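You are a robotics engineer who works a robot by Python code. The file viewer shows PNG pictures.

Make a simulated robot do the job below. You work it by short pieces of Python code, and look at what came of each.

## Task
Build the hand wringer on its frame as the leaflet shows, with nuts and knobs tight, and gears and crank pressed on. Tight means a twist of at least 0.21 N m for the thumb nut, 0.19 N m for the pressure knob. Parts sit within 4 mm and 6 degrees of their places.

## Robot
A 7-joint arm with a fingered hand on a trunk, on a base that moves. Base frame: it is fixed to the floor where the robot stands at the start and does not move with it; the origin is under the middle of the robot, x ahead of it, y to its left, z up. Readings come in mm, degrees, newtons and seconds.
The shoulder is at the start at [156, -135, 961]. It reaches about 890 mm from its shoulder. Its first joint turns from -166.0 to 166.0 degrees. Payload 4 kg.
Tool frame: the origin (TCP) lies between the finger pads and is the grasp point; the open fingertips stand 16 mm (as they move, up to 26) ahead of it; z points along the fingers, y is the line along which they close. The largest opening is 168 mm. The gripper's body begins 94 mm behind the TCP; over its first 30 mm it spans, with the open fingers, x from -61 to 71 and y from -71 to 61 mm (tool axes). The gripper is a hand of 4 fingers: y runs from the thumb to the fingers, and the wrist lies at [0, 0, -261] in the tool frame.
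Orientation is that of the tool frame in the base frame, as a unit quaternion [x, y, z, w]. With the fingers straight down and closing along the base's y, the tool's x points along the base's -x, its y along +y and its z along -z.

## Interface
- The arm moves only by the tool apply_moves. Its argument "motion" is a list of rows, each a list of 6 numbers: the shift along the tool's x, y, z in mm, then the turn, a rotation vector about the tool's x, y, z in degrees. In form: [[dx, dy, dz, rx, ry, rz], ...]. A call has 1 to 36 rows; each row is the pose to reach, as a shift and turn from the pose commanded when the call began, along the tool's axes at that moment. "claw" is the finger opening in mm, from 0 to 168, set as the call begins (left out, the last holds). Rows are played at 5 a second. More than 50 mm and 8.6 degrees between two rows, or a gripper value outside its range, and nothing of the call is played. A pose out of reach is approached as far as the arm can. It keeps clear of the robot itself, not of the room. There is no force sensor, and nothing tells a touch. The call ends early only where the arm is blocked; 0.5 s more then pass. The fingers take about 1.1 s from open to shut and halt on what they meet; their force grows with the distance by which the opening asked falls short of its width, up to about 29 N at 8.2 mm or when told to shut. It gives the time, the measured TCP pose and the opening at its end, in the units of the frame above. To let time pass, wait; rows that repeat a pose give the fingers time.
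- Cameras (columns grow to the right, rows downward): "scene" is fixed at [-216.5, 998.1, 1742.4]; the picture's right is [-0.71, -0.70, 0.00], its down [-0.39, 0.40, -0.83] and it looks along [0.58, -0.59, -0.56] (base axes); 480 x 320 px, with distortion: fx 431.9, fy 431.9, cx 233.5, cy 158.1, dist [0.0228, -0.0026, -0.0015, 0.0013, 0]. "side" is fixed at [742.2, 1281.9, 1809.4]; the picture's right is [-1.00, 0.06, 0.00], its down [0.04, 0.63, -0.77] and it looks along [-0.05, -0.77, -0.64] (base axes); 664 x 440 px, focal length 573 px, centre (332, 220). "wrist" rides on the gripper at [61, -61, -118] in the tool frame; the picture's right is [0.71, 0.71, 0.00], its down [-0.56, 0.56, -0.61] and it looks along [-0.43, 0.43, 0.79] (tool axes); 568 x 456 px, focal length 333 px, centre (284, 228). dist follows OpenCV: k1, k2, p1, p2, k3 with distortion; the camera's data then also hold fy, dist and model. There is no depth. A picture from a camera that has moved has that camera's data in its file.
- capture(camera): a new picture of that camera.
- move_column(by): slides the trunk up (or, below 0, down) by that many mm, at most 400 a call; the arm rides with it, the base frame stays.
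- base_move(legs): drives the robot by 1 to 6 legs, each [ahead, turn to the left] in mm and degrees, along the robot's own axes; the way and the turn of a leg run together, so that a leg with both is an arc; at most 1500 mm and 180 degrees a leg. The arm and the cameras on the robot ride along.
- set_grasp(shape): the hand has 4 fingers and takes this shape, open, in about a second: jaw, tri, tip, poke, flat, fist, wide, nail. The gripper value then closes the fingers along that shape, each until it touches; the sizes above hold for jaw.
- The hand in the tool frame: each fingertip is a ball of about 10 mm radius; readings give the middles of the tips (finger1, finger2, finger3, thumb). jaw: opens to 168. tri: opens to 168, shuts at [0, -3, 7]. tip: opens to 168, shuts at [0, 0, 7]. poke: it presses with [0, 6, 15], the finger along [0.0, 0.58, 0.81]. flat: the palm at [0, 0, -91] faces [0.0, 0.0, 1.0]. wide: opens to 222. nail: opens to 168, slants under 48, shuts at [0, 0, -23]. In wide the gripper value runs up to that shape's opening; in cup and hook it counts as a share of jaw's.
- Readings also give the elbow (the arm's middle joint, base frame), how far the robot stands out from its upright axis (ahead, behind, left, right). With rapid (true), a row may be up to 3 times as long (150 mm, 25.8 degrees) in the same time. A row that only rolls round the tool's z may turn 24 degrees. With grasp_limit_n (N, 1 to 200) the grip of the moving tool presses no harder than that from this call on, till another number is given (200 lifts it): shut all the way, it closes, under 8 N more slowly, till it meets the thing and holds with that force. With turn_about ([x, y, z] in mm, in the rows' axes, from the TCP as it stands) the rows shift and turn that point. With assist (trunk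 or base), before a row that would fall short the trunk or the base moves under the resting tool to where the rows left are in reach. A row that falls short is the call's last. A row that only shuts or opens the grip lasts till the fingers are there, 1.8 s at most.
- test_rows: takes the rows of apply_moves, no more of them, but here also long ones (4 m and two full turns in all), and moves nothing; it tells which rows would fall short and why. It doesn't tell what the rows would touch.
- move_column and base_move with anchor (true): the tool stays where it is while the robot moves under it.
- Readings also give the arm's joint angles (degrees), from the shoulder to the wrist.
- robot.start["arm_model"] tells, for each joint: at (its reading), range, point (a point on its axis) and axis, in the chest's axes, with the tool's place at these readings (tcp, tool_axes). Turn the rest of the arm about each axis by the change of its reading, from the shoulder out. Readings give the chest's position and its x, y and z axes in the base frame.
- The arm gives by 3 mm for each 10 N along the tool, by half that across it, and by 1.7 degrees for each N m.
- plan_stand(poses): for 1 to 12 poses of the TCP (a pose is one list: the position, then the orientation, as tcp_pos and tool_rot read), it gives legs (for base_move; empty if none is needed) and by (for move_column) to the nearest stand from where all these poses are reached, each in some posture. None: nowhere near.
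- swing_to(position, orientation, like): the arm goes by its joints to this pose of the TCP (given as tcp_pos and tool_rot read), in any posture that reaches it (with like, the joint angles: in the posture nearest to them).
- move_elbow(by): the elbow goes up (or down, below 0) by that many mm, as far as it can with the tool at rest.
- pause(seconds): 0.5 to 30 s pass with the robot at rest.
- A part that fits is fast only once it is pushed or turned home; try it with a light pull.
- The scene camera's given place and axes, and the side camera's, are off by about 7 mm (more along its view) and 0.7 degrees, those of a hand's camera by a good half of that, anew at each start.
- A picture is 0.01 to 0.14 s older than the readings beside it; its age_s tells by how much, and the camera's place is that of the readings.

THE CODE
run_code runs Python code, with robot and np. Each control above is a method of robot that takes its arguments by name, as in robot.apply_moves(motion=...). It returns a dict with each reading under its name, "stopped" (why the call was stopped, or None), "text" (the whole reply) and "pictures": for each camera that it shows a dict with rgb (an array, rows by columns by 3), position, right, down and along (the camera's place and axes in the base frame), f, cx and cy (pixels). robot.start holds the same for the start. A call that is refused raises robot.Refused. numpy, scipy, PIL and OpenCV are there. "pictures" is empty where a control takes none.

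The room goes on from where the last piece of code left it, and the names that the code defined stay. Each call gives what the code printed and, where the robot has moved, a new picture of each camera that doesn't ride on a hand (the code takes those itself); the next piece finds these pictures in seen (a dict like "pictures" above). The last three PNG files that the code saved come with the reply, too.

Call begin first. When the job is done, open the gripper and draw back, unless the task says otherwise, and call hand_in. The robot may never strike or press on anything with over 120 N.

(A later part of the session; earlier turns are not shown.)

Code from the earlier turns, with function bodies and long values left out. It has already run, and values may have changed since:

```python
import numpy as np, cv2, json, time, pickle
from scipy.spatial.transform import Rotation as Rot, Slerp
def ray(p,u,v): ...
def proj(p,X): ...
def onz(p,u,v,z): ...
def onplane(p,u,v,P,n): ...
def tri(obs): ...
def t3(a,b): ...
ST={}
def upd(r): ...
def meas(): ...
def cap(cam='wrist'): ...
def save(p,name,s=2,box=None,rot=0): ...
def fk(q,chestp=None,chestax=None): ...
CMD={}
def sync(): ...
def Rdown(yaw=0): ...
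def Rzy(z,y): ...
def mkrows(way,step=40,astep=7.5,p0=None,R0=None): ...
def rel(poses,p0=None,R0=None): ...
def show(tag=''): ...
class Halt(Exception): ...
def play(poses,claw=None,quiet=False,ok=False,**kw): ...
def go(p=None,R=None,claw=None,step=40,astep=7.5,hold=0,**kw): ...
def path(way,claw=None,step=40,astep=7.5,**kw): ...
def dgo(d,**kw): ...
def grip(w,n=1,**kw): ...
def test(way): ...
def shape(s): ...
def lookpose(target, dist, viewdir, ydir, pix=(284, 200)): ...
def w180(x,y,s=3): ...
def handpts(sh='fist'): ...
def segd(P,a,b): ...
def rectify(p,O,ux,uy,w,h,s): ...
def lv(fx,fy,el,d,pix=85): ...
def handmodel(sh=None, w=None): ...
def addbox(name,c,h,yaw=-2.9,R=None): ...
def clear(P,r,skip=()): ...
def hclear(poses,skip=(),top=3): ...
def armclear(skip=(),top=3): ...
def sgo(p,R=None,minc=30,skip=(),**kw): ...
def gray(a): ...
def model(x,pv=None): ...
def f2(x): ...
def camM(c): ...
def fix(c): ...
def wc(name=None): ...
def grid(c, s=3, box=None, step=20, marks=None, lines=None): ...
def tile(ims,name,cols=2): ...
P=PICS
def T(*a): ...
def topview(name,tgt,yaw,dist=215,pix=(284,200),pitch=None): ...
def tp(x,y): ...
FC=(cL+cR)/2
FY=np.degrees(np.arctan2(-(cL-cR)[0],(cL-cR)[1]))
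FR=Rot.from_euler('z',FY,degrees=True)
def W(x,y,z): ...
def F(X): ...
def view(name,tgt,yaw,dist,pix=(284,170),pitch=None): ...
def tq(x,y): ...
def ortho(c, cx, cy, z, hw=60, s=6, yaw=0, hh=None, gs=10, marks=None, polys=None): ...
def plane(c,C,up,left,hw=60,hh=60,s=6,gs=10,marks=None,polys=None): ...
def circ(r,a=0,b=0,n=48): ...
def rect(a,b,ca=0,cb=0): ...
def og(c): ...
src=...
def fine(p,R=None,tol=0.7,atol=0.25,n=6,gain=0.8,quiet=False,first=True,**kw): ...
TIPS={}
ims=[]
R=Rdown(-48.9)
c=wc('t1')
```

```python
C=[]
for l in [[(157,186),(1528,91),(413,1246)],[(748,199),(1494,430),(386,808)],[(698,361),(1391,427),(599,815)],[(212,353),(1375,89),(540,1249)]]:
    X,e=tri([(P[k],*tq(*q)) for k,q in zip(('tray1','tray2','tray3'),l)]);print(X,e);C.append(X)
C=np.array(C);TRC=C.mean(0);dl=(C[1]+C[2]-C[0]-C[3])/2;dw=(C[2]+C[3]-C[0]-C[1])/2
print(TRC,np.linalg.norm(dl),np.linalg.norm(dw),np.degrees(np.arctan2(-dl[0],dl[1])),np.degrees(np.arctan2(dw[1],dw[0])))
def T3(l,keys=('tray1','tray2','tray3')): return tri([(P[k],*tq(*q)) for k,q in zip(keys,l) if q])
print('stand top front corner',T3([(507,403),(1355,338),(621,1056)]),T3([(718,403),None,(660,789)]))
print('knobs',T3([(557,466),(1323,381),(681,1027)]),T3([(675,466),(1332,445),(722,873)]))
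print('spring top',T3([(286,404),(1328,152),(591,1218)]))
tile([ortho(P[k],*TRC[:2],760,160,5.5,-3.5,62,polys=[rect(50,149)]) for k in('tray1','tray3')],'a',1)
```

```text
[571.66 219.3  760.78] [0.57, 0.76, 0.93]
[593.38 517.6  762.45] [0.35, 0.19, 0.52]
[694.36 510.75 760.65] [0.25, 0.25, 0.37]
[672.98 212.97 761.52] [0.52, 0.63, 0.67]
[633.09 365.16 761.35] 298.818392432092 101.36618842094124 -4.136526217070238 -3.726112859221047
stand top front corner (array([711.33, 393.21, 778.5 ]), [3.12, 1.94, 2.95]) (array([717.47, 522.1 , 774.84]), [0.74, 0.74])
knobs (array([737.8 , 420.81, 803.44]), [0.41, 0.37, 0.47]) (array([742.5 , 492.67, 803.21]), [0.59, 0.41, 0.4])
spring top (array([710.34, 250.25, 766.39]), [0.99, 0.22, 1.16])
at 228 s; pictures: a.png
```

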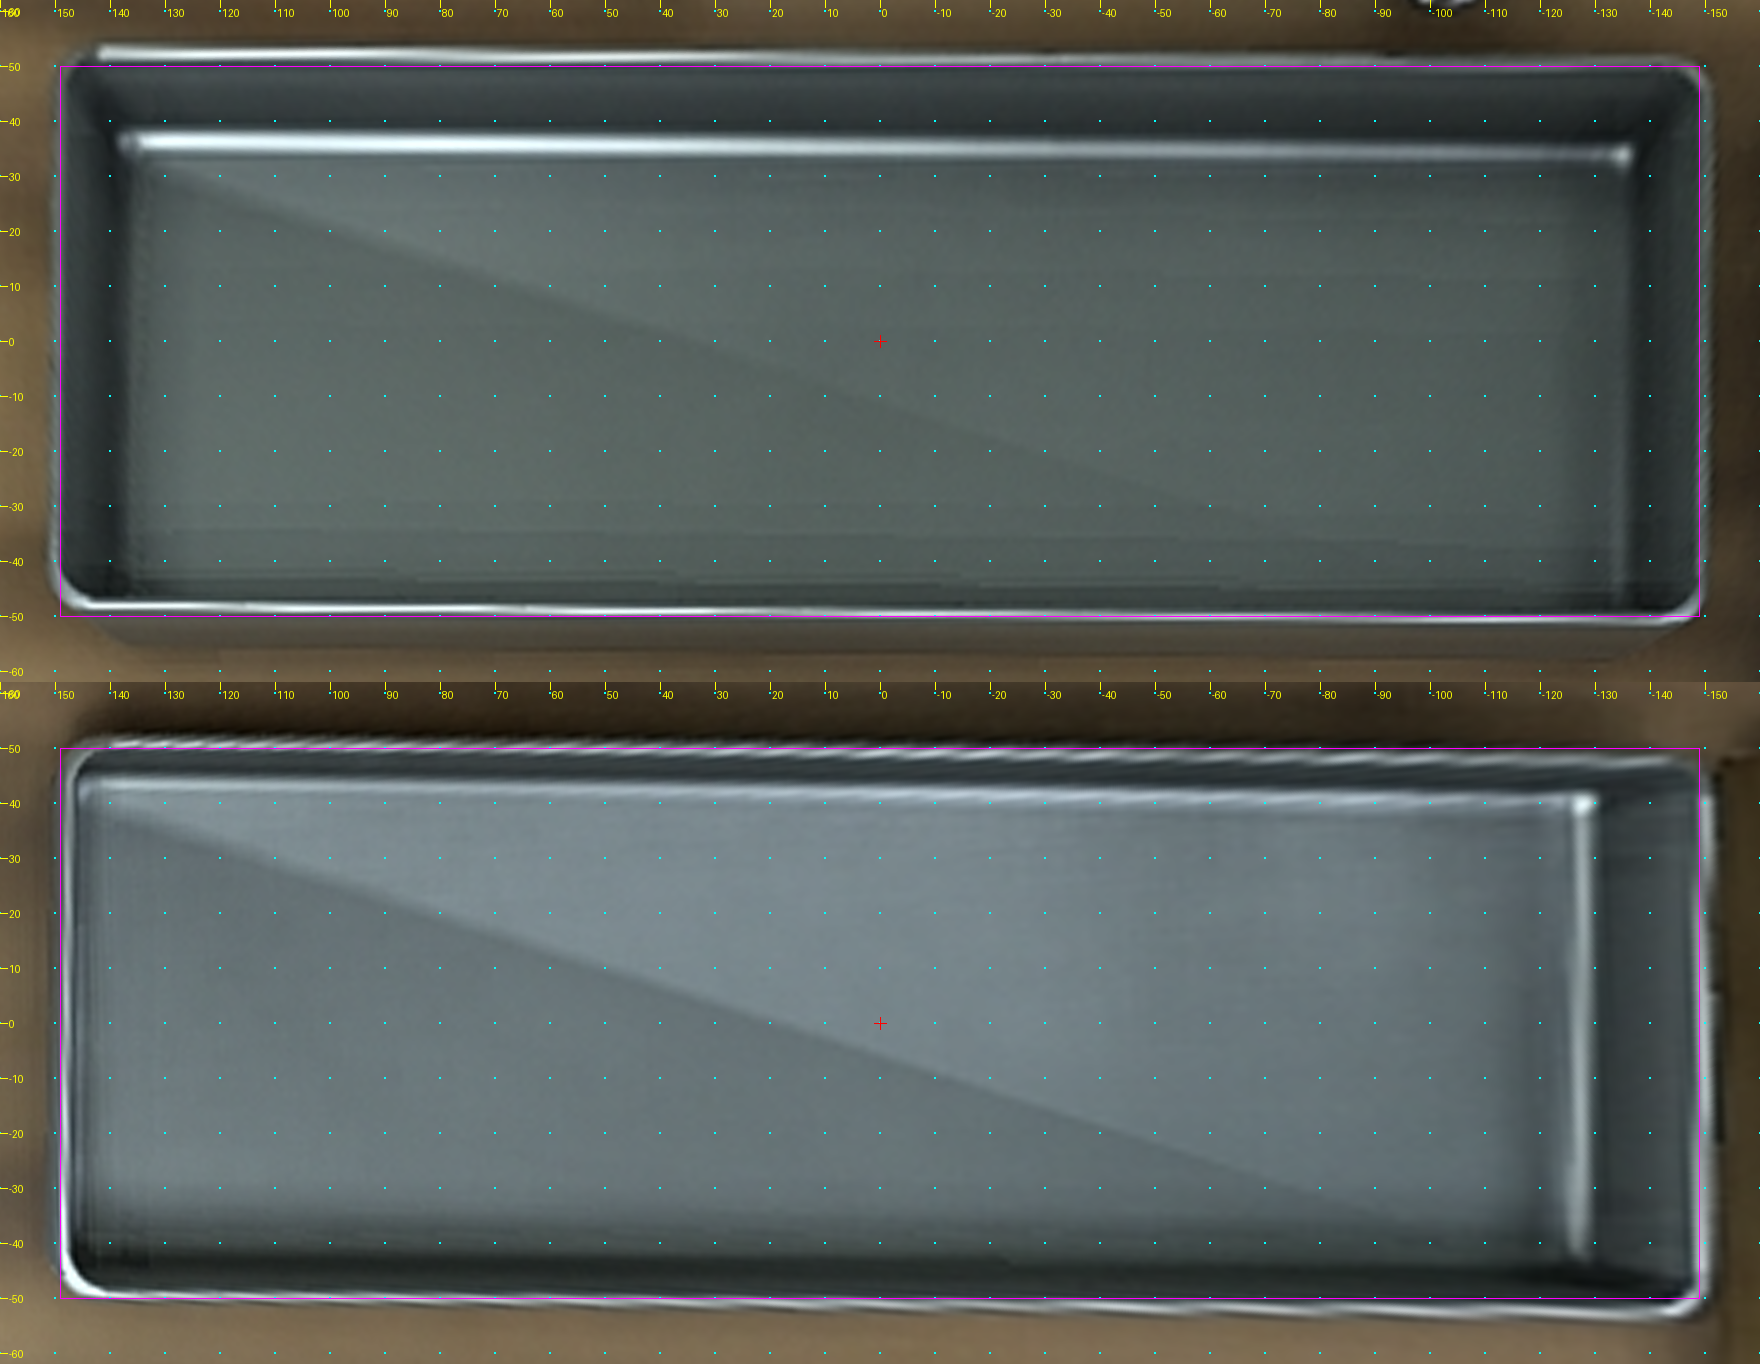

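```python
go([633,365,960],Rdown(-138),quiet=True);shape('jaw')
R=Rdown(-49.1)
go([631.3,365.3,900],R,claw=162)
fine([631.3,365.3,800],R)
c=wc('t0')
tile([ortho(c,*TRC[:2],761.5,160,5.5,-4.1,62,polys=[rect(50.5,149.5)])],'a',1)
```

```text
t 232.7 tcp [630.6 364.5 899.3] err [-0.7 -0.8 -0.7] [-0.32  0.4   0.17] w 160.7 q [-44.9, 5.7, 27.4, 102.7, 0.1, 50.4, -2.1] chz 1100.4 
fine 5 [631.5 366.1 801. ] err [0.2 0.8 1. ] [-0.05 -0.1   0.07] w 160.7
at 237 s; pictures: scene, side, a.png
```

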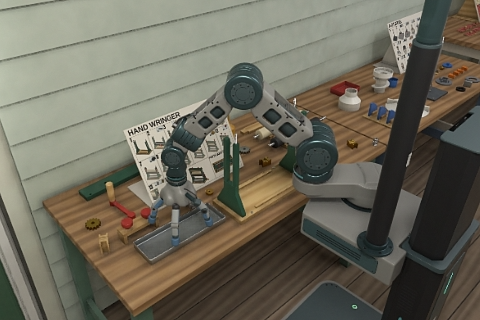

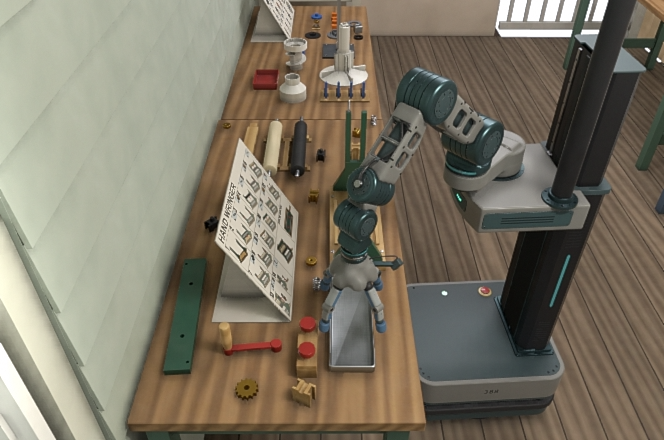

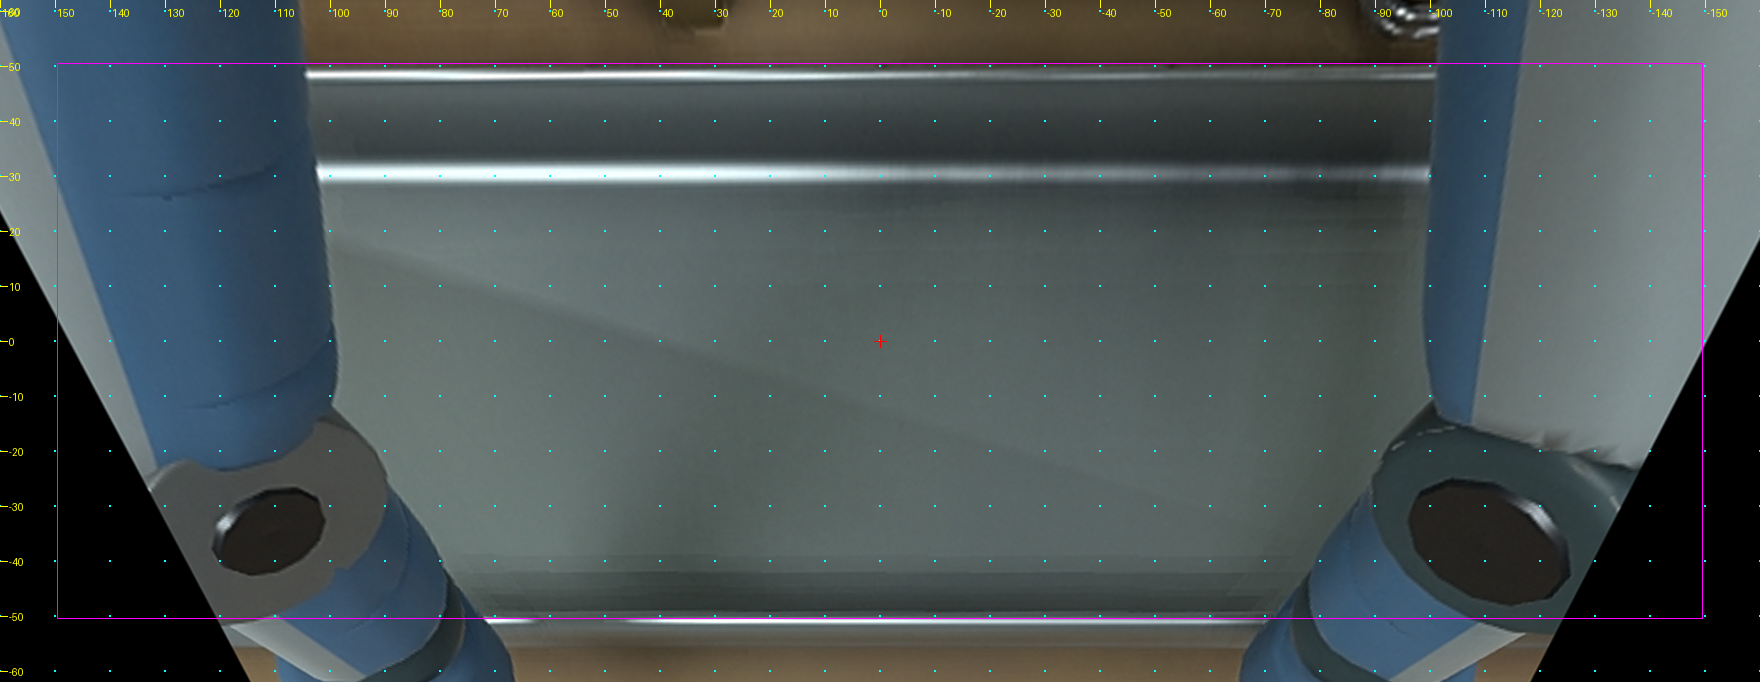

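```python
go(CMD['p']+[-1.2,-0.8,-41],step=8,hold=1)
grip(130,4,grasp_limit_n=20); print(ST['fingertips'])
c=wc('t1');g_tray=(c['tcp'].copy(),c['Rt'])
dgo([0,0,30],step=8);print(ST['fingertips'])
c2=wc('t2')
tile([grid(P['t1'],1.7,step=50),grid(c2,1.7,step=50)],'a')
```

```text
t 238.9 tcp [631.1 364.9 760.5] err [-0.2  -2.    0.14] [-0.48 -0.06  0.32] w 160.8 q [-44.2, 4.6, 47.6, 102.4, 0.0, 29.7, -1.5] chz 1100.4 
 t 241.5 tcp [630.9 365.2 761. ] err [-0.4  -1.7   0.64] [-0.22 -0.05 -0.09] w 147.4 q [-44.2, 4.7, 47.7, 102.3, -0.2, 29.9, -1.2] chz 1100.4 
[[81.1, 0.0, 8.2], [0.3, 83.5, 6.2], [-85.6, 0.7, 8.2], [-0.4, -78.5, 6.8]]
 t 242.8 tcp [630.9 367.1 788.1] err [-0.4   0.2  -2.26] [-0.22 -0.05 -0.19] w 147.7 q [-46.8, 8.3, 42.9, 103.4, -0.1, 33.5, -1.9] chz 1099.8 
[[81.1, 0.0, 8.2], [0.3, 83.5, 6.2], [-85.6, 0.7, 8.2], [-0.4, -78.5, 6.8]]
at 243 s; pictures: scene, side, a.png
```

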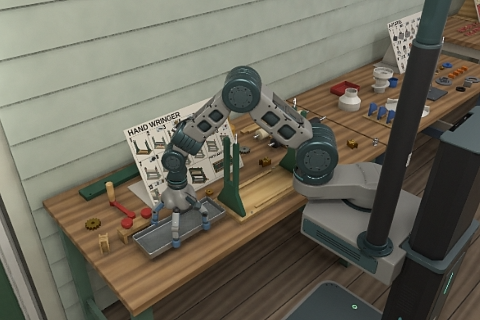

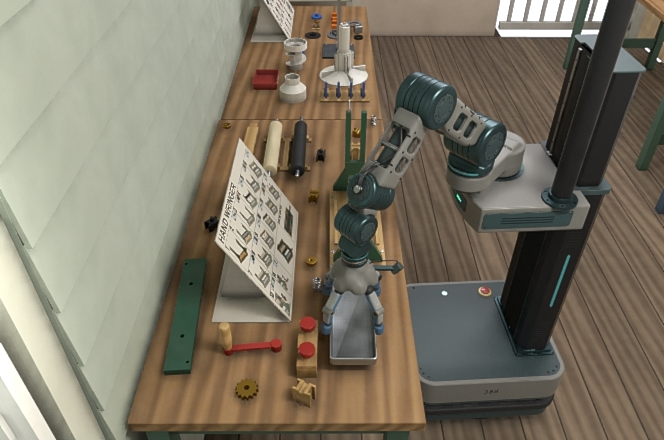

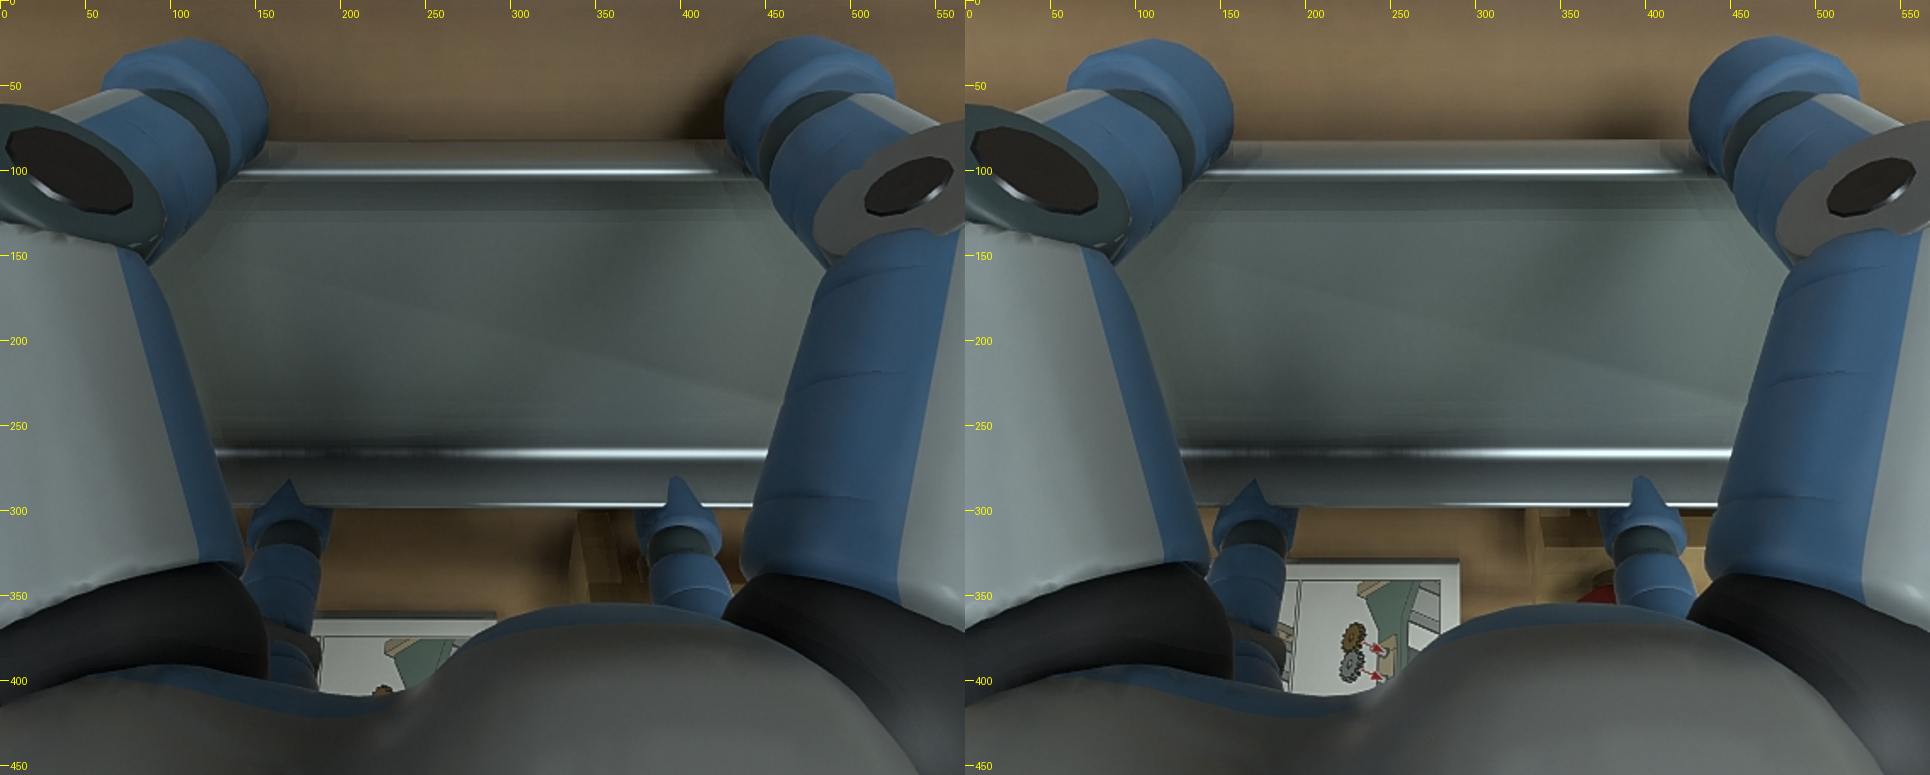

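```python
c=P['t1']
for u in (200,284,380):
    a=onz(c,u,100.3+(u-284)*0.0,761.5);b=onz(c,u,297.5,761.5);print(a,b,c['Rt'].inv().apply((a+b)/2-c['tcp']))
R=Rdown(FY-45)
path([([615,400,830],CMD['R']),([600,400,1130],R),(W(-1,0,1160),R)])
Rt=Rot.from_rotvec(FR.apply([np.radians(20),0,0]))*R
print(test([(W(-1,-4,1160),Rt),(W(-1,-4,930),Rt),(W(-1,0,930),R),(W(-1,0,777),R)]))
wc('t3');tile([grid(P['t3'],1.7,step=50)],'a',1)
```

```text
[578.51 339.42 761.5 ] [677.56 317.09 761.5 ] [-26.1  -26.31  -0.67]
[580.36 367.58 761.5 ] [680.17 360.79 761.5 ] [-0.35 -1.14 -0.51]
[582.48 399.65 761.5 ] [683.13 410.44 761.5 ] [28.92 27.48 -0.32]
 t 247.4 tcp [ 589.2   11.4 1158.5] err [ 3.01  0.63 -1.5 ] [-0.16  0.2   0.11] w 147.1 q [-11.0, 16.7, -21.1, 105.7, -2.1, 95.6, -45.4] chz 1099.9 
would fall short: row 6 (row 6: joint 2, 4 at its end (1 is at the shoulder); short by 65.0 mm and 0.0 degrees; another posture of the arm reaches the last pose; with assist the robot looks for a place from which the rows are in reach)
fingertips at the last pose, as now bent (base frame): [[532.0, 70.0, 769.0], [648.0, 64.0, 770.0], [642.0, -55.0, 769.0], [526.0, -43.0, 771.0]]
at 247 s; pictures: scene, side, a.png
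```

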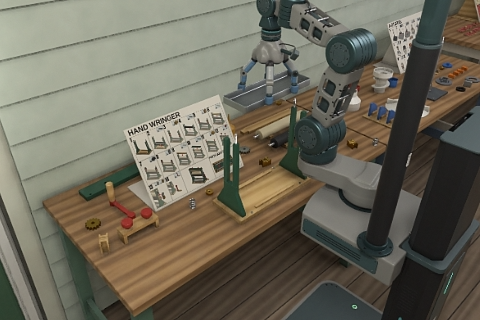

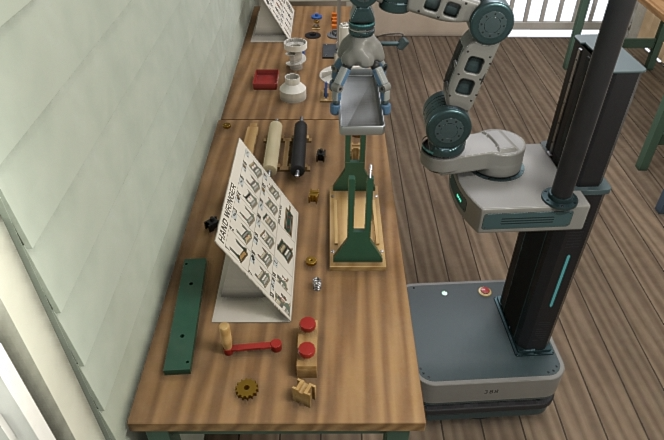

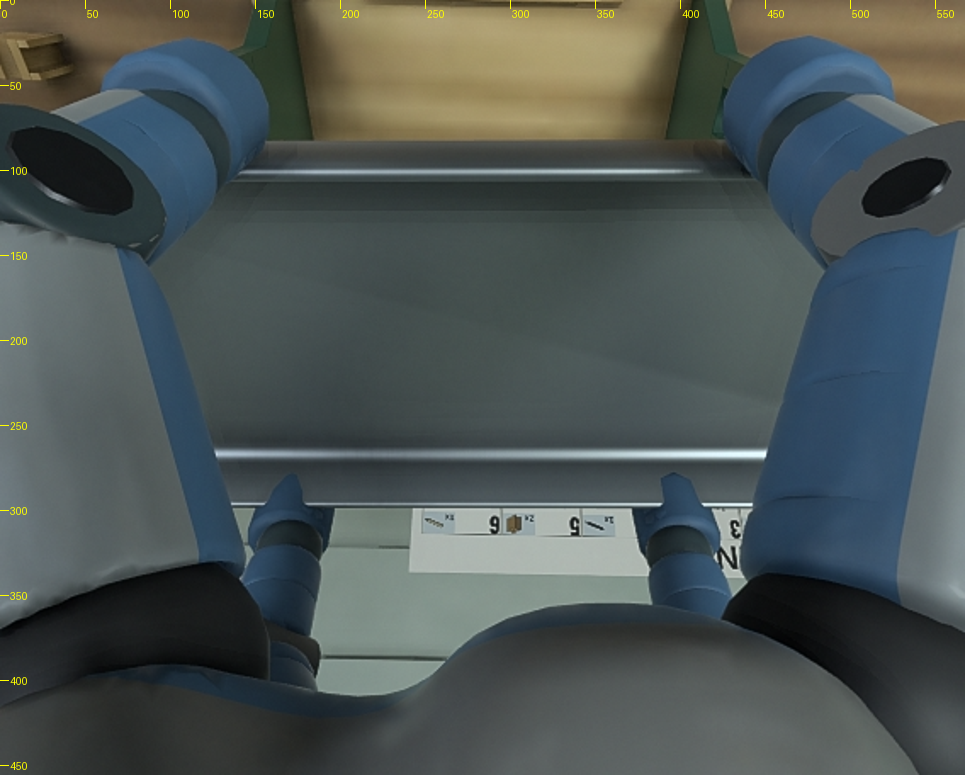

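```python
fine(W(-1,-4,1150),Rt,tol=1)
go(CMD['p']+[0,0,-90],step=15,hold=1);go(CMD['p']+[0,0,-120],step=15,hold=1)
print(F(meas()[0]))
d=CMD['p']-meas()[0]
path([(W(-1,0,935),R)],astep=3);print(F(meas()[0]),ST['fingertips'])
wc('t4');tile([grid(P['t4'],1.7,step=50)],'a',1)
```

```text
fine 5 [ 586.4    5.8 1149.8] err [ 0.46 -0.98 -0.2 ] [ 0.25  0.09 -0.05] w 147.3
 t 256.6 tcp [ 587.     8.1 1059.1] err [ 1.02  0.94 -0.74] [-0.16  0.28 -0.04] w 147.3 q [-73.9, 99.8, 34.1, 61.6, 83.0, 108.8, -151.5] chz 1093.6 
 t 259.0 tcp [585.9   7.1 940. ] err [-0.08 -0.06  0.16] [-0.16  0.28 -0.04] w 147.3 q [-106.7, 127.9, 65.7, 27.4, 80.5, 109.6, -143.7] chz 1085.5 
[ -1.06  -3.68 940.  ]
 t 260.9 tcp [586.1  10.  936. ] err [-0.09 -0.77  1.  ] [ 0.1  -0.05 -0.14] w 148.1 q [-122.6, 129.4, 66.9, 23.1, 79.5, 90.1, -127.5] chz 1090.0 
[ -1.04  -0.78 936.  ] [[81.1, 0.0, 8.2], [-0.6, 83.4, 7.1], [-86.2, 0.9, 7.1], [0.0, -79.4, 8.0]]
at 261 s; pictures: scene, side, a.png
```

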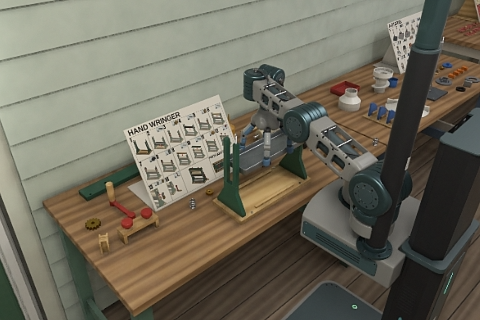

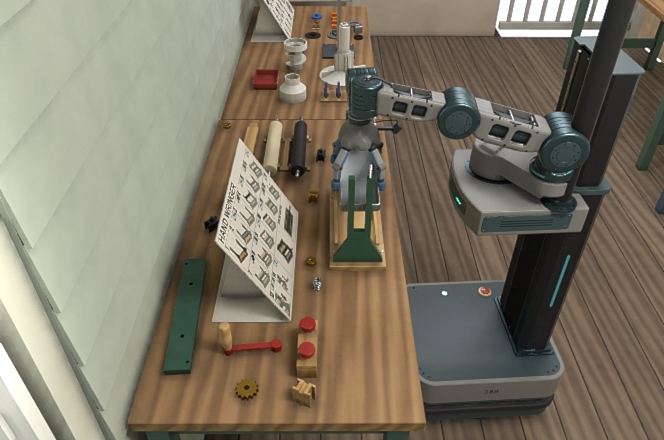

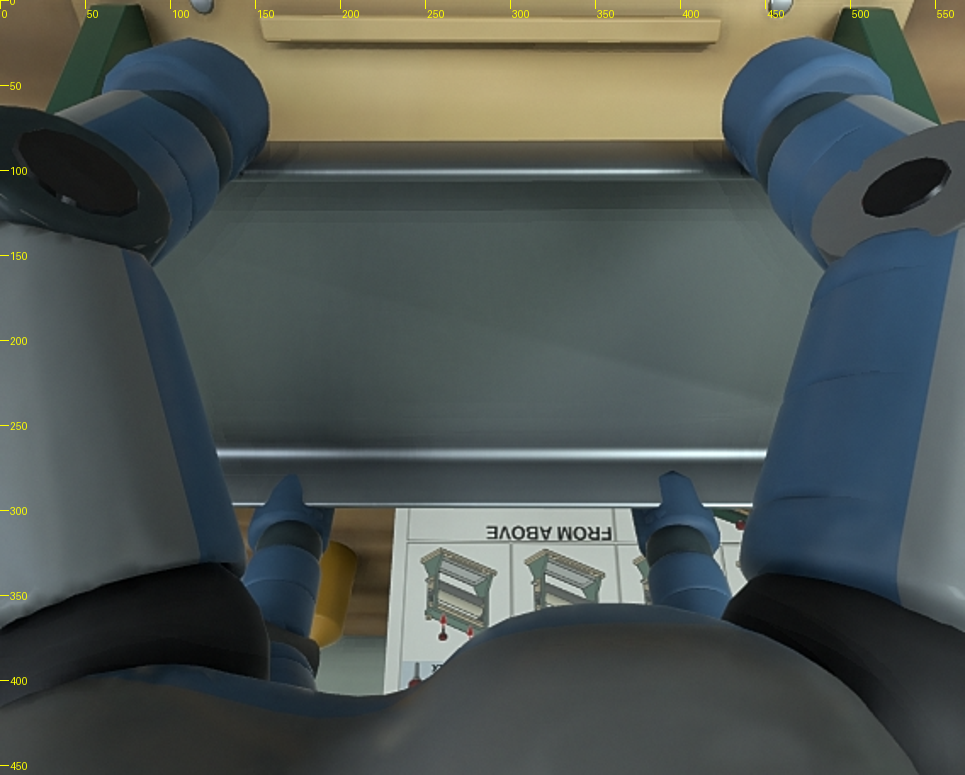

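```python
print(armclear(),fk(ST['joint angles'])[0],test([(W(-1,0,777),R)]))
for z in (880,830,795):
    go(W(-1,0,z),R,step=15,hold=1);print(F(meas()[0]),armclear())
fine(W(-0.8,0,790),R);print(F(meas()[0]))
c=wc('t5');tile([grid(c,1.7,step=50),ortho(c,FC[0],FC[1],758,100,4.6,FY,80)],'a',2)
```

```text
[('studL', 96), ('studR', 118), ('postL', 125)] [[ 208.2     0.29  930.3 ]
 [ 118.98  140.31 1010.29]
 [ 118.98  140.32 1090.09]
 [ 372.43  109.72 1159.9 ]
 [ 582.42   84.29 1195.84]
 [ 587.11    9.57 1195.85]
 [ 587.13    9.69 1125.85]] would fall short: row 2 (row 2: joint 2, 4 at its end (1 is at the shoulder); short by 57.0 mm and 0.0 degrees; another posture of the arm reaches the last pose; with assist the robot looks for a place from which the rows are in reach)
fingertips at the last pose, as now bent (base frame): [[532.0, 70.0, 769.0], [648.0, 65.0, 770.0], [642.0, -55.0, 770.0], [526.0, -43.0, 770.0]]
 t 262.5 tcp [585.7   9.5 879.4] err [-0.49 -1.27 -0.6 ] [-0.07  0.41 -0.4 ] w 148.1 q [-131.1, 135.9, 79.8, 10.6, 74.8, 89.8, -120.9] chz 1093.1 
[ -1.41  -1.3  879.4 ] [('studL', 57), ('postL', 79), ('studR', 108)]
 t 263.9 tcp [583.5   9.7 837.8] err [-2.69 -1.07  7.8 ] [-0.07  0.41 -0.4 ] w 148.1 q [-130.9, 135.8, 88.8, 1.7, 74.3, 89.8, -120.5] chz 1093.1 
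[ -3.62  -1.24 837.8 ] [('studL', 34), ('postL', 50), ('postR', 102)]
 t 264.6 tcp [584.    9.6 834.9] err [-2.19 -1.17 39.9 ] [-0.54  0.75 -0.4 ] w 148.1 q [-130.5, 135.3, 88.9, 2.0, 74.1, 89.4, -120.2] chz 1093.1 
[ -3.11  -1.3  834.9 ] [('studL', 32), ('postL', 47), ('postR', 104)]
fine 5 [584.  11. 821.] err [-2.39  0.24 31.  ] [-0.93  2.68 -0.25] w 148.1
[ -3.2    0.09 821.  ]
at 270 s; pictures: scene, side, a.png
```

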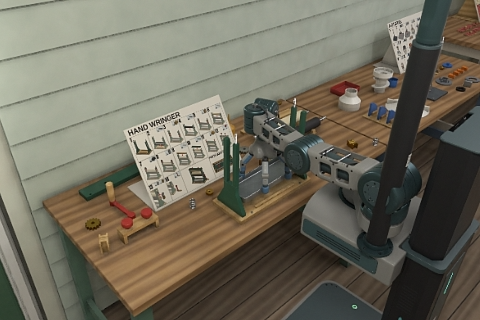

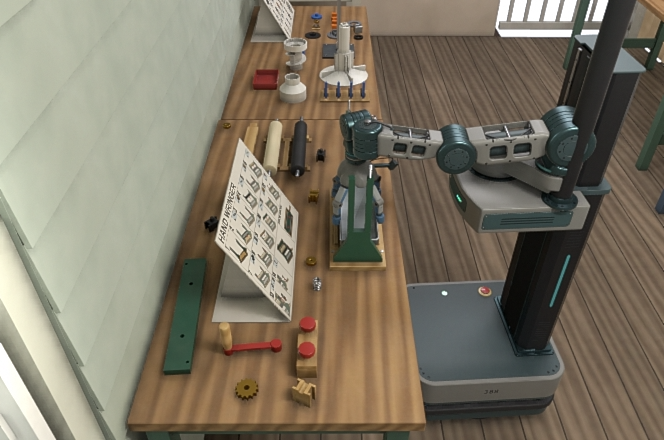

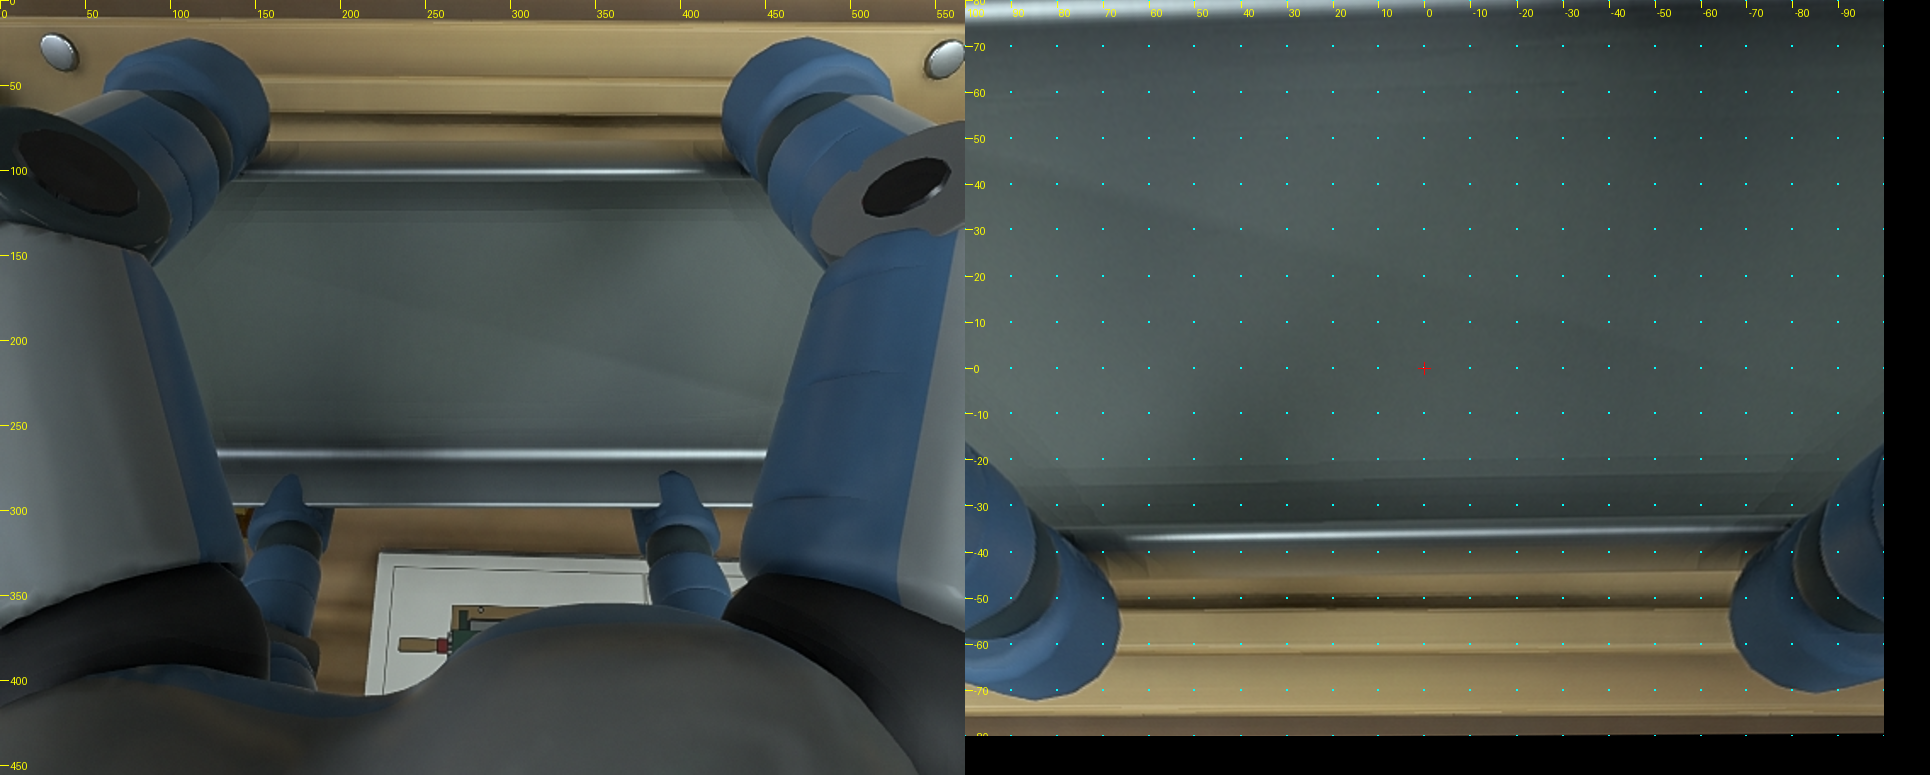

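```python
print(ST['text']);print(CMD['p'])
r=robot.test_rows(motion=[[0,0,0,0,0,0]]);print(r)
print(meas()[1].apply(np.array(ST['fingertips']))+meas()[0])
```

```text
taken
[597.76  11.36 606.32]
{'stopped': None, 'text': 'every row is in reach\nfingertips at the last pose, as now bent (base frame): [[532.0, 70.0, 815.0], [648.0, 64.0, 810.0], [643.0, -55.0, 812.0], [527.0, -43.0, 817.0]]', 'every row is in reach': '', 'fingertips at the last pose, as now bent (base frame)': [[532.0, 70.0, 815.0], [648.0, 64.0, 810.0], [643.0, -55.0, 812.0], [527.0, -43.0, 817.0]], 'pictures': {}}
[[530.2   71.88 814.33]
 [646.7   65.37 810.08]
 [641.11 -53.37 812.25]
 [523.99 -41.43 816.65]]
at 270 s; pictures: scene, side
```

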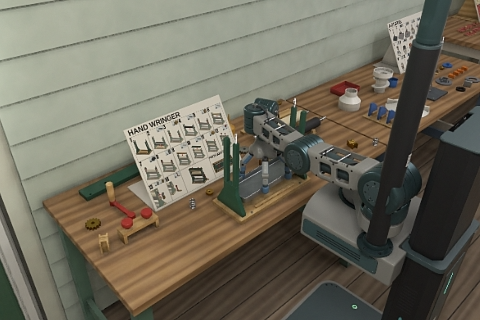

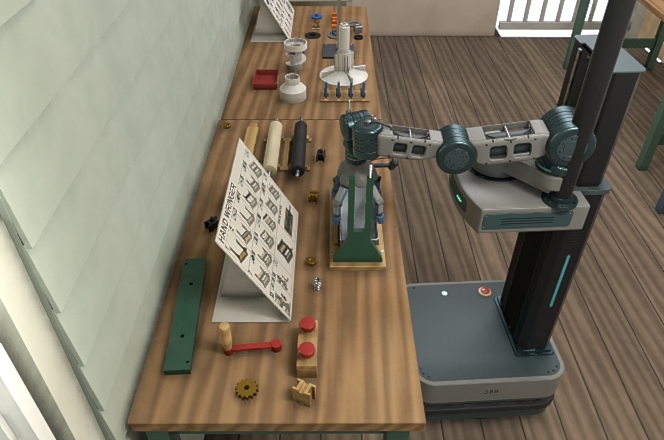

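```python
src=r'''
FK_='fingertips at the last pose, as now bent (base frame)'
def sync():
    g=lambda row:np.array(robot.test_rows(motion=[row])[FK_],float).mean(0)
    a=[g([0,0,0,0,0,0]),g([0,0,0,180,0,0]),g([0,0,0,0,180,0]),g([0,0,0,0,0,180])]
    X=g([1500,0,0,0,0,0])-a[0];Y=g([0,1500,0,0,0,0])-a[0];Z=g([0,0,-1500,0,0,0])-a[0]
    U,_,V=np.linalg.svd(np.stack([X,Y,-Z],1))
    CMD['p']=np.mean(a,0);CMD['R']=Rot.from_matrix(U@V)
def play(poses,claw=None,quiet=False,ok=False,maxerr=8,check=True,**kw):
    i=0
    while i<len(poses):
        ch=poses[i:i+36]
        for k,(p,R) in enumerate(ch):
            if (CMD['R'].inv()*R).magnitude()>np.radians(170): ch=ch[:k];break
        a=dict(kw);rows=rel(ch)
        if claw is not None: a['claw']=float(claw)
        if check and np.abs(rows).max()>3:
            t=robot.test_rows(motion=rows)['text']
            if 'every row is in reach' not in t: raise Halt(t)
        r=upd(robot.apply_moves(motion=rows,**a))
        CMD['p'],CMD['R']=ch[-1]
        e=np.linalg.norm(meas()[0]-CMD['p'])
        if r['stopped'] or e>maxerr or 'short' in r['text']:
            show('!!'); print(r['text'][-300:]); sync()
            if not ok: raise Halt(str(r['stopped'])+' err %.1f'%e)
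            return r
        i+=len(ch)
    if not quiet: show()
    return r
def col(by,anchor=False):
    r=upd(robot.move_column(by=float(by),anchor=anchor));sync();show('col');return r
def base(legs,anchor=False):
    r=upd(robot.base_move(legs=[[float(a),float(b)] for a,b in legs],anchor=anchor));sync();show('base');print(ST['robot x, y, heading']);return r
def elbow(by):
    r=upd(robot.move_elbow(by=float(by)));sync();show('elbow');return r
'''
open('h8.py','w').write(src); exec(src)
sync();show()
go(W(-1,0,840),R,step=10)
col(-110,True);print(armclear(),F(meas()[0]))
print(test([(W(-1,0,772),R)]))
```

```text
t 270.0 tcp [584.  11. 821.] err [-2.44  1.5   0.  ] [-0.13 -0.14 -0.26] w 148.1 q [-129.6, 134.6, 91.1, 1.9, 68.8, 88.8, -115.0] chz 1097.8 
 t 271.1 tcp [584.2   9.7 843.4] err [-1.99 -1.07  3.4 ] [0.07 0.72 0.01] w 148.2 q [-131.4, 136.4, 88.4, 2.3, 72.2, 90.0, -118.7] chz 1097.8 
col t 271.9 tcp [584.2   9.7 843.2] err [-0.24 -0.61  0.7 ] [0.09 0.06 0.01] w 148.2 q [-131.4, 136.3, 88.4, 2.4, 72.1, 90.0, -118.7] chz 1097.8 
[('studL', 38), ('postL', 55), ('postR', 102)] [ -2.92  -1.19 843.2 ]
would fall short: row 1 (row 1: joint 2, 4 at its end (1 is at the shoulder); short by 67.0 mm and 1.0 degrees; another posture of the arm reaches the last pose; with assist the robot looks for a place from which the rows are in reach)
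fingertips at the last pose, as now bent (base frame): [[533.0, 71.0, 764.0], [648.0, 66.0, 765.0], [643.0, -54.0, 765.0], [527.0, -42.0, 764.0]]
at 272 s; pictures: scene, side
```

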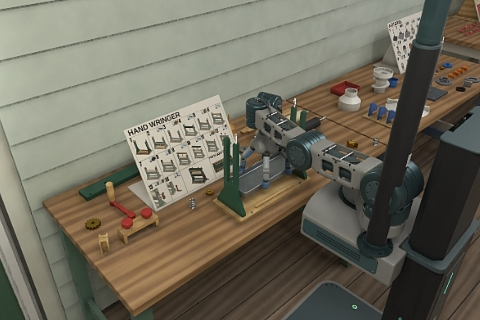

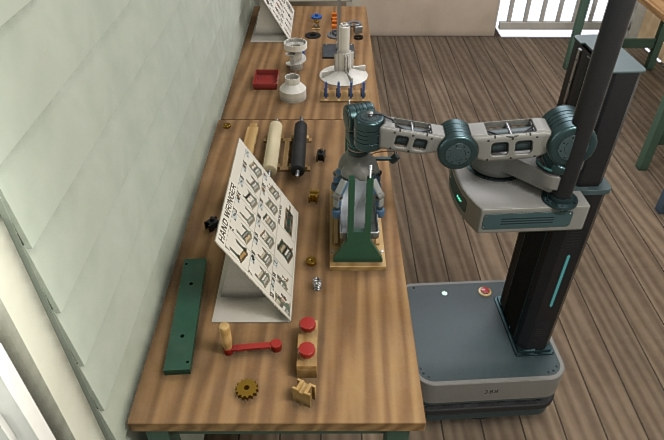

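```python
print(ST['text'][-200:])
go(W(-1,0,915),R,step=12,hold=1)
fine(W(-1,0,915),R)
col(-60);print(armclear(),F(meas()[0]))
col(-60);print(armclear(),F(meas()[0]))
fine(W(-0.5,0,790),R)
c=wc('t5');tile([grid(c,1.7,step=50)],'a',1)
print(test([(W(-1,0,770),R)]))
```

```text
bot x, y, heading: [146.0, -1.9, 0.0]
stands out: [517.0, 255.0, 267.0, 267.0]
chest position: [147.5, 0.5, 1097.8]
chest axes: [[1.0, -0.0016, -0.0001], [0.0016, 1.0, -0.0001], [0.0001, 0.0001, 1.0]]
 t 274.1 tcp [585.5  10.5 914.3] err [-0.69 -0.27 -0.7 ] [ 0.1  -0.05  0.01] w 148.2 q [-130.2, 135.4, 73.3, 16.8, 72.9, 90.0, -119.7] chz 1097.8 
fine 3 [585.7  10.1 914.7] err [-0.49 -0.67 -0.3 ] [-0.05 -0.1   0.01] w 148.2
col t 278.4 tcp [586.1   9.2 856.3] err [ 0.73 -1.18  0.3 ] [0.2  0.11 0.03] w 148.2 q [-129.6, 134.9, 73.5, 16.6, 74.8, 90.0, -121.7] chz 1041.7 
[('studL', 46), ('postL', 64), ('postR', 102)] [ -0.99  -1.57 856.3 ]
col t 279.8 tcp [586.7  10.4 797.1] err [1.33 0.03 1.1 ] [0.2  0.11 0.03] w 148.2 q [-129.0, 134.3, 72.6, 17.5, 75.1, 90.0, -122.1] chz 977.5 
[('studL', 27), ('postL', 28), ('postR', 101)] [ -0.46  -0.34 797.1 ]
fine 5 [586.   11.7 791. ] err [-0.69  0.96  1.  ] [-0.05 -0.1   0.01] w 148.2
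every row is in reach
fingertips at the last pose, as now bent (base frame): [[533.0, 71.0, 762.0], [648.0, 66.0, 763.0], [643.0, -54.0, 763.0], [527.0, -42.0, 762.0]]
at 285 s; pictures: scene, side, a.png
```

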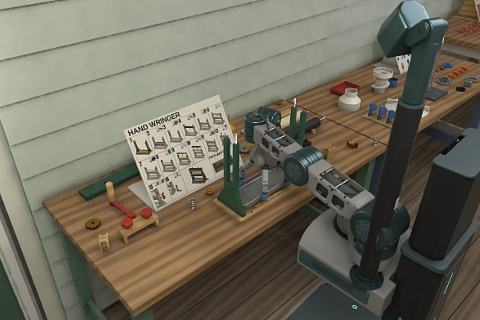

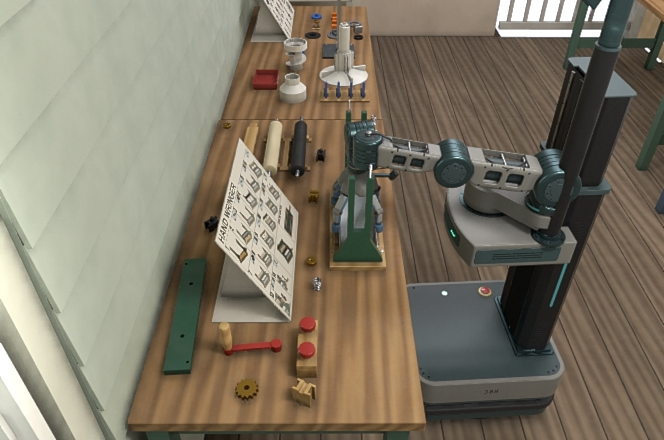

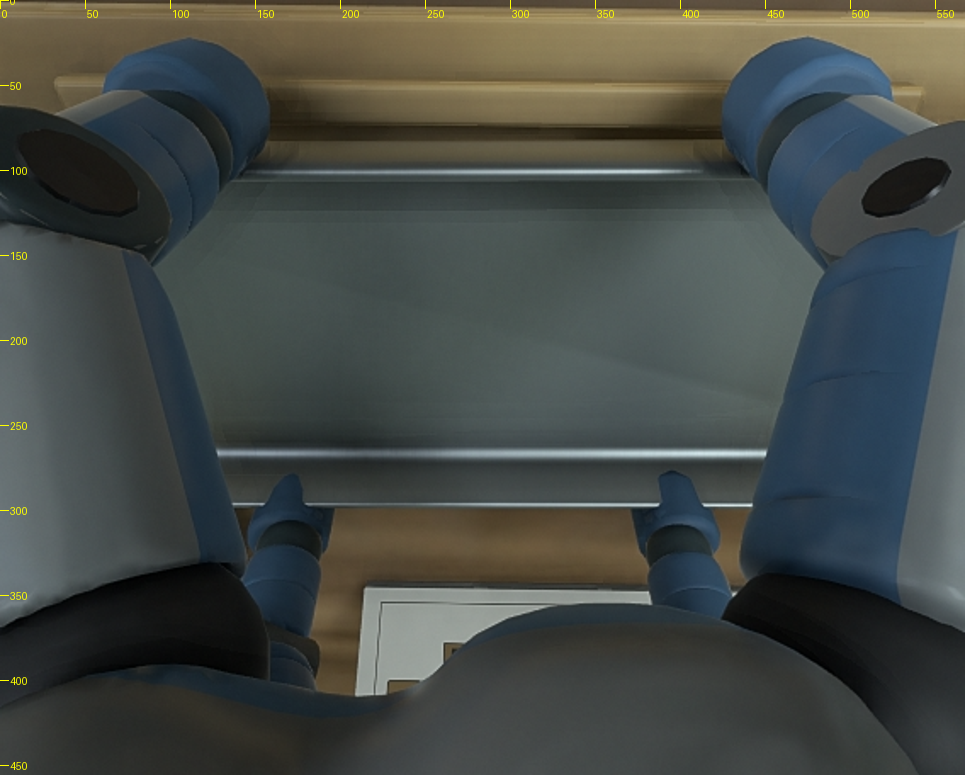

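```python
for i in range(6):
    dgo([0,0,-3],quiet=True);print(F(meas()[0]),meas()[0]-CMD['p'],np.array(ST['fingertips'])[:,2])
c=wc('t6');tile([grid(c,1.7,step=50)],'a',1)
```

```text
[ -0.87  -0.26 787.2 ] [ 0.8  -1.16 -0.52] [8.2 7.1 7.1 8. ]
[ -1.68  -0.11 787.7 ] [ 0.   -0.96  2.98] [8.2 7.1 7.1 8. ]
[ -1.82   2.18 785.7 ] [0.   1.34 3.98] [8.2 7.1 7.1 8. ]
[ -1.97   1.27 784.7 ] [-0.2   0.44  5.98] [6.7 7.  7.1 6.7]
[ -2.18   1.56 783.6 ] [-0.4   0.74  7.88] [6.7 7.  8.9 6.7]
!! t 289.3 tcp [585.3  12.3 783.1] err [-0.2   0.64 10.38] [0.32 1.04 0.15] w 146.2 q [-127.7, 133.2, 74.5, 16.7, 74.0, 90.0, -121.2] chz 978.2 
s allow a turn about the tool's z of: [300.0, -50.0]
trunk travel left (down, up): [-463.0, 127.0]
robot x, y, heading: [146.0, -1.9, 0.0]
stands out: [518.0, 255.0, 267.0, 267.0]
chest position: [147.4, 1.1, 978.2]
chest axes: [[1.0, -0.0015, 0.0009], [0.0015, 1.0, -0.0001], [-0.0009, 0.0001, 1.0]]
Traceback (most recent call last):
  File "code32", line 3, in <module>
    dgo([0,0,-3],quiet=True);print(F(meas()[0]),meas()[0]-CMD['p'],np.array(ST['fingertips'])[:,2])
    ~~~^^^^^^^^^^^^^^^^^^^^^
Halt: None err 10.4
at 289 s; pictures: scene, side
```

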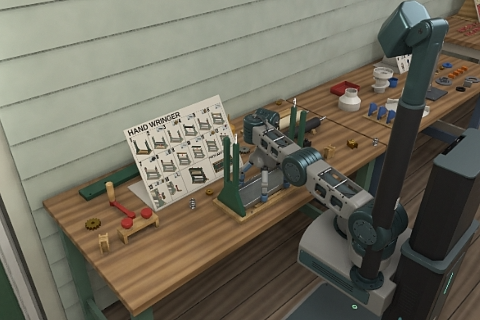

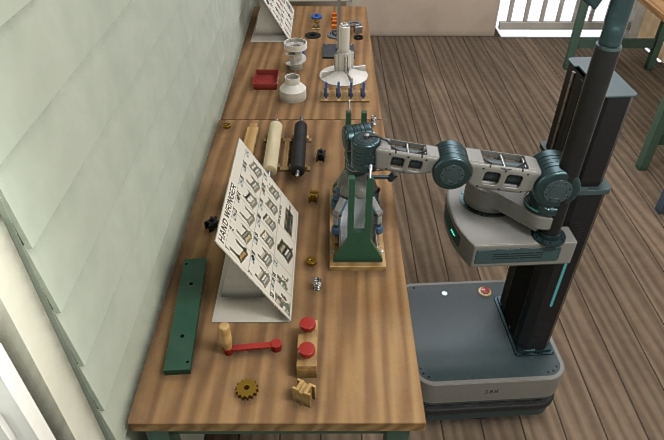

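```python
c=wc('t6')
go(CMD['p']+[0,0,16],step=6)
c2=wc('t7')
zb=c2['tcp'][2]-25
tile([grid(c,3,(134,0,434,130)),grid(c2,3,(134,0,434,130)),ortho(c2,*W(-50,0,0)[:2],762,60,7,FY,30,gs=5),ortho(c2,*W(-50,0,0)[:2],zb+25.5,60,7,FY,30,gs=5)],'a',2)
tile([ortho(P[k],*W(0,sg*95,0)[:2],762,30,6,FY,80,gs=5) for k,sg in(('fl3',1),('fl2',1),('fr3',-1),('fr2',-1))],'b',4)
```

```text
t 290.3 tcp [585.5  11.4 787.7] err [ 0.   -0.16 -1.05] [0.17 0.12 0.01] w 146.9 q [-129.7, 134.9, 74.3, 15.9, 75.2, 90.0, -122.0] chz 977.7
at 290 s; pictures: scene, side, a.png, b.png
```

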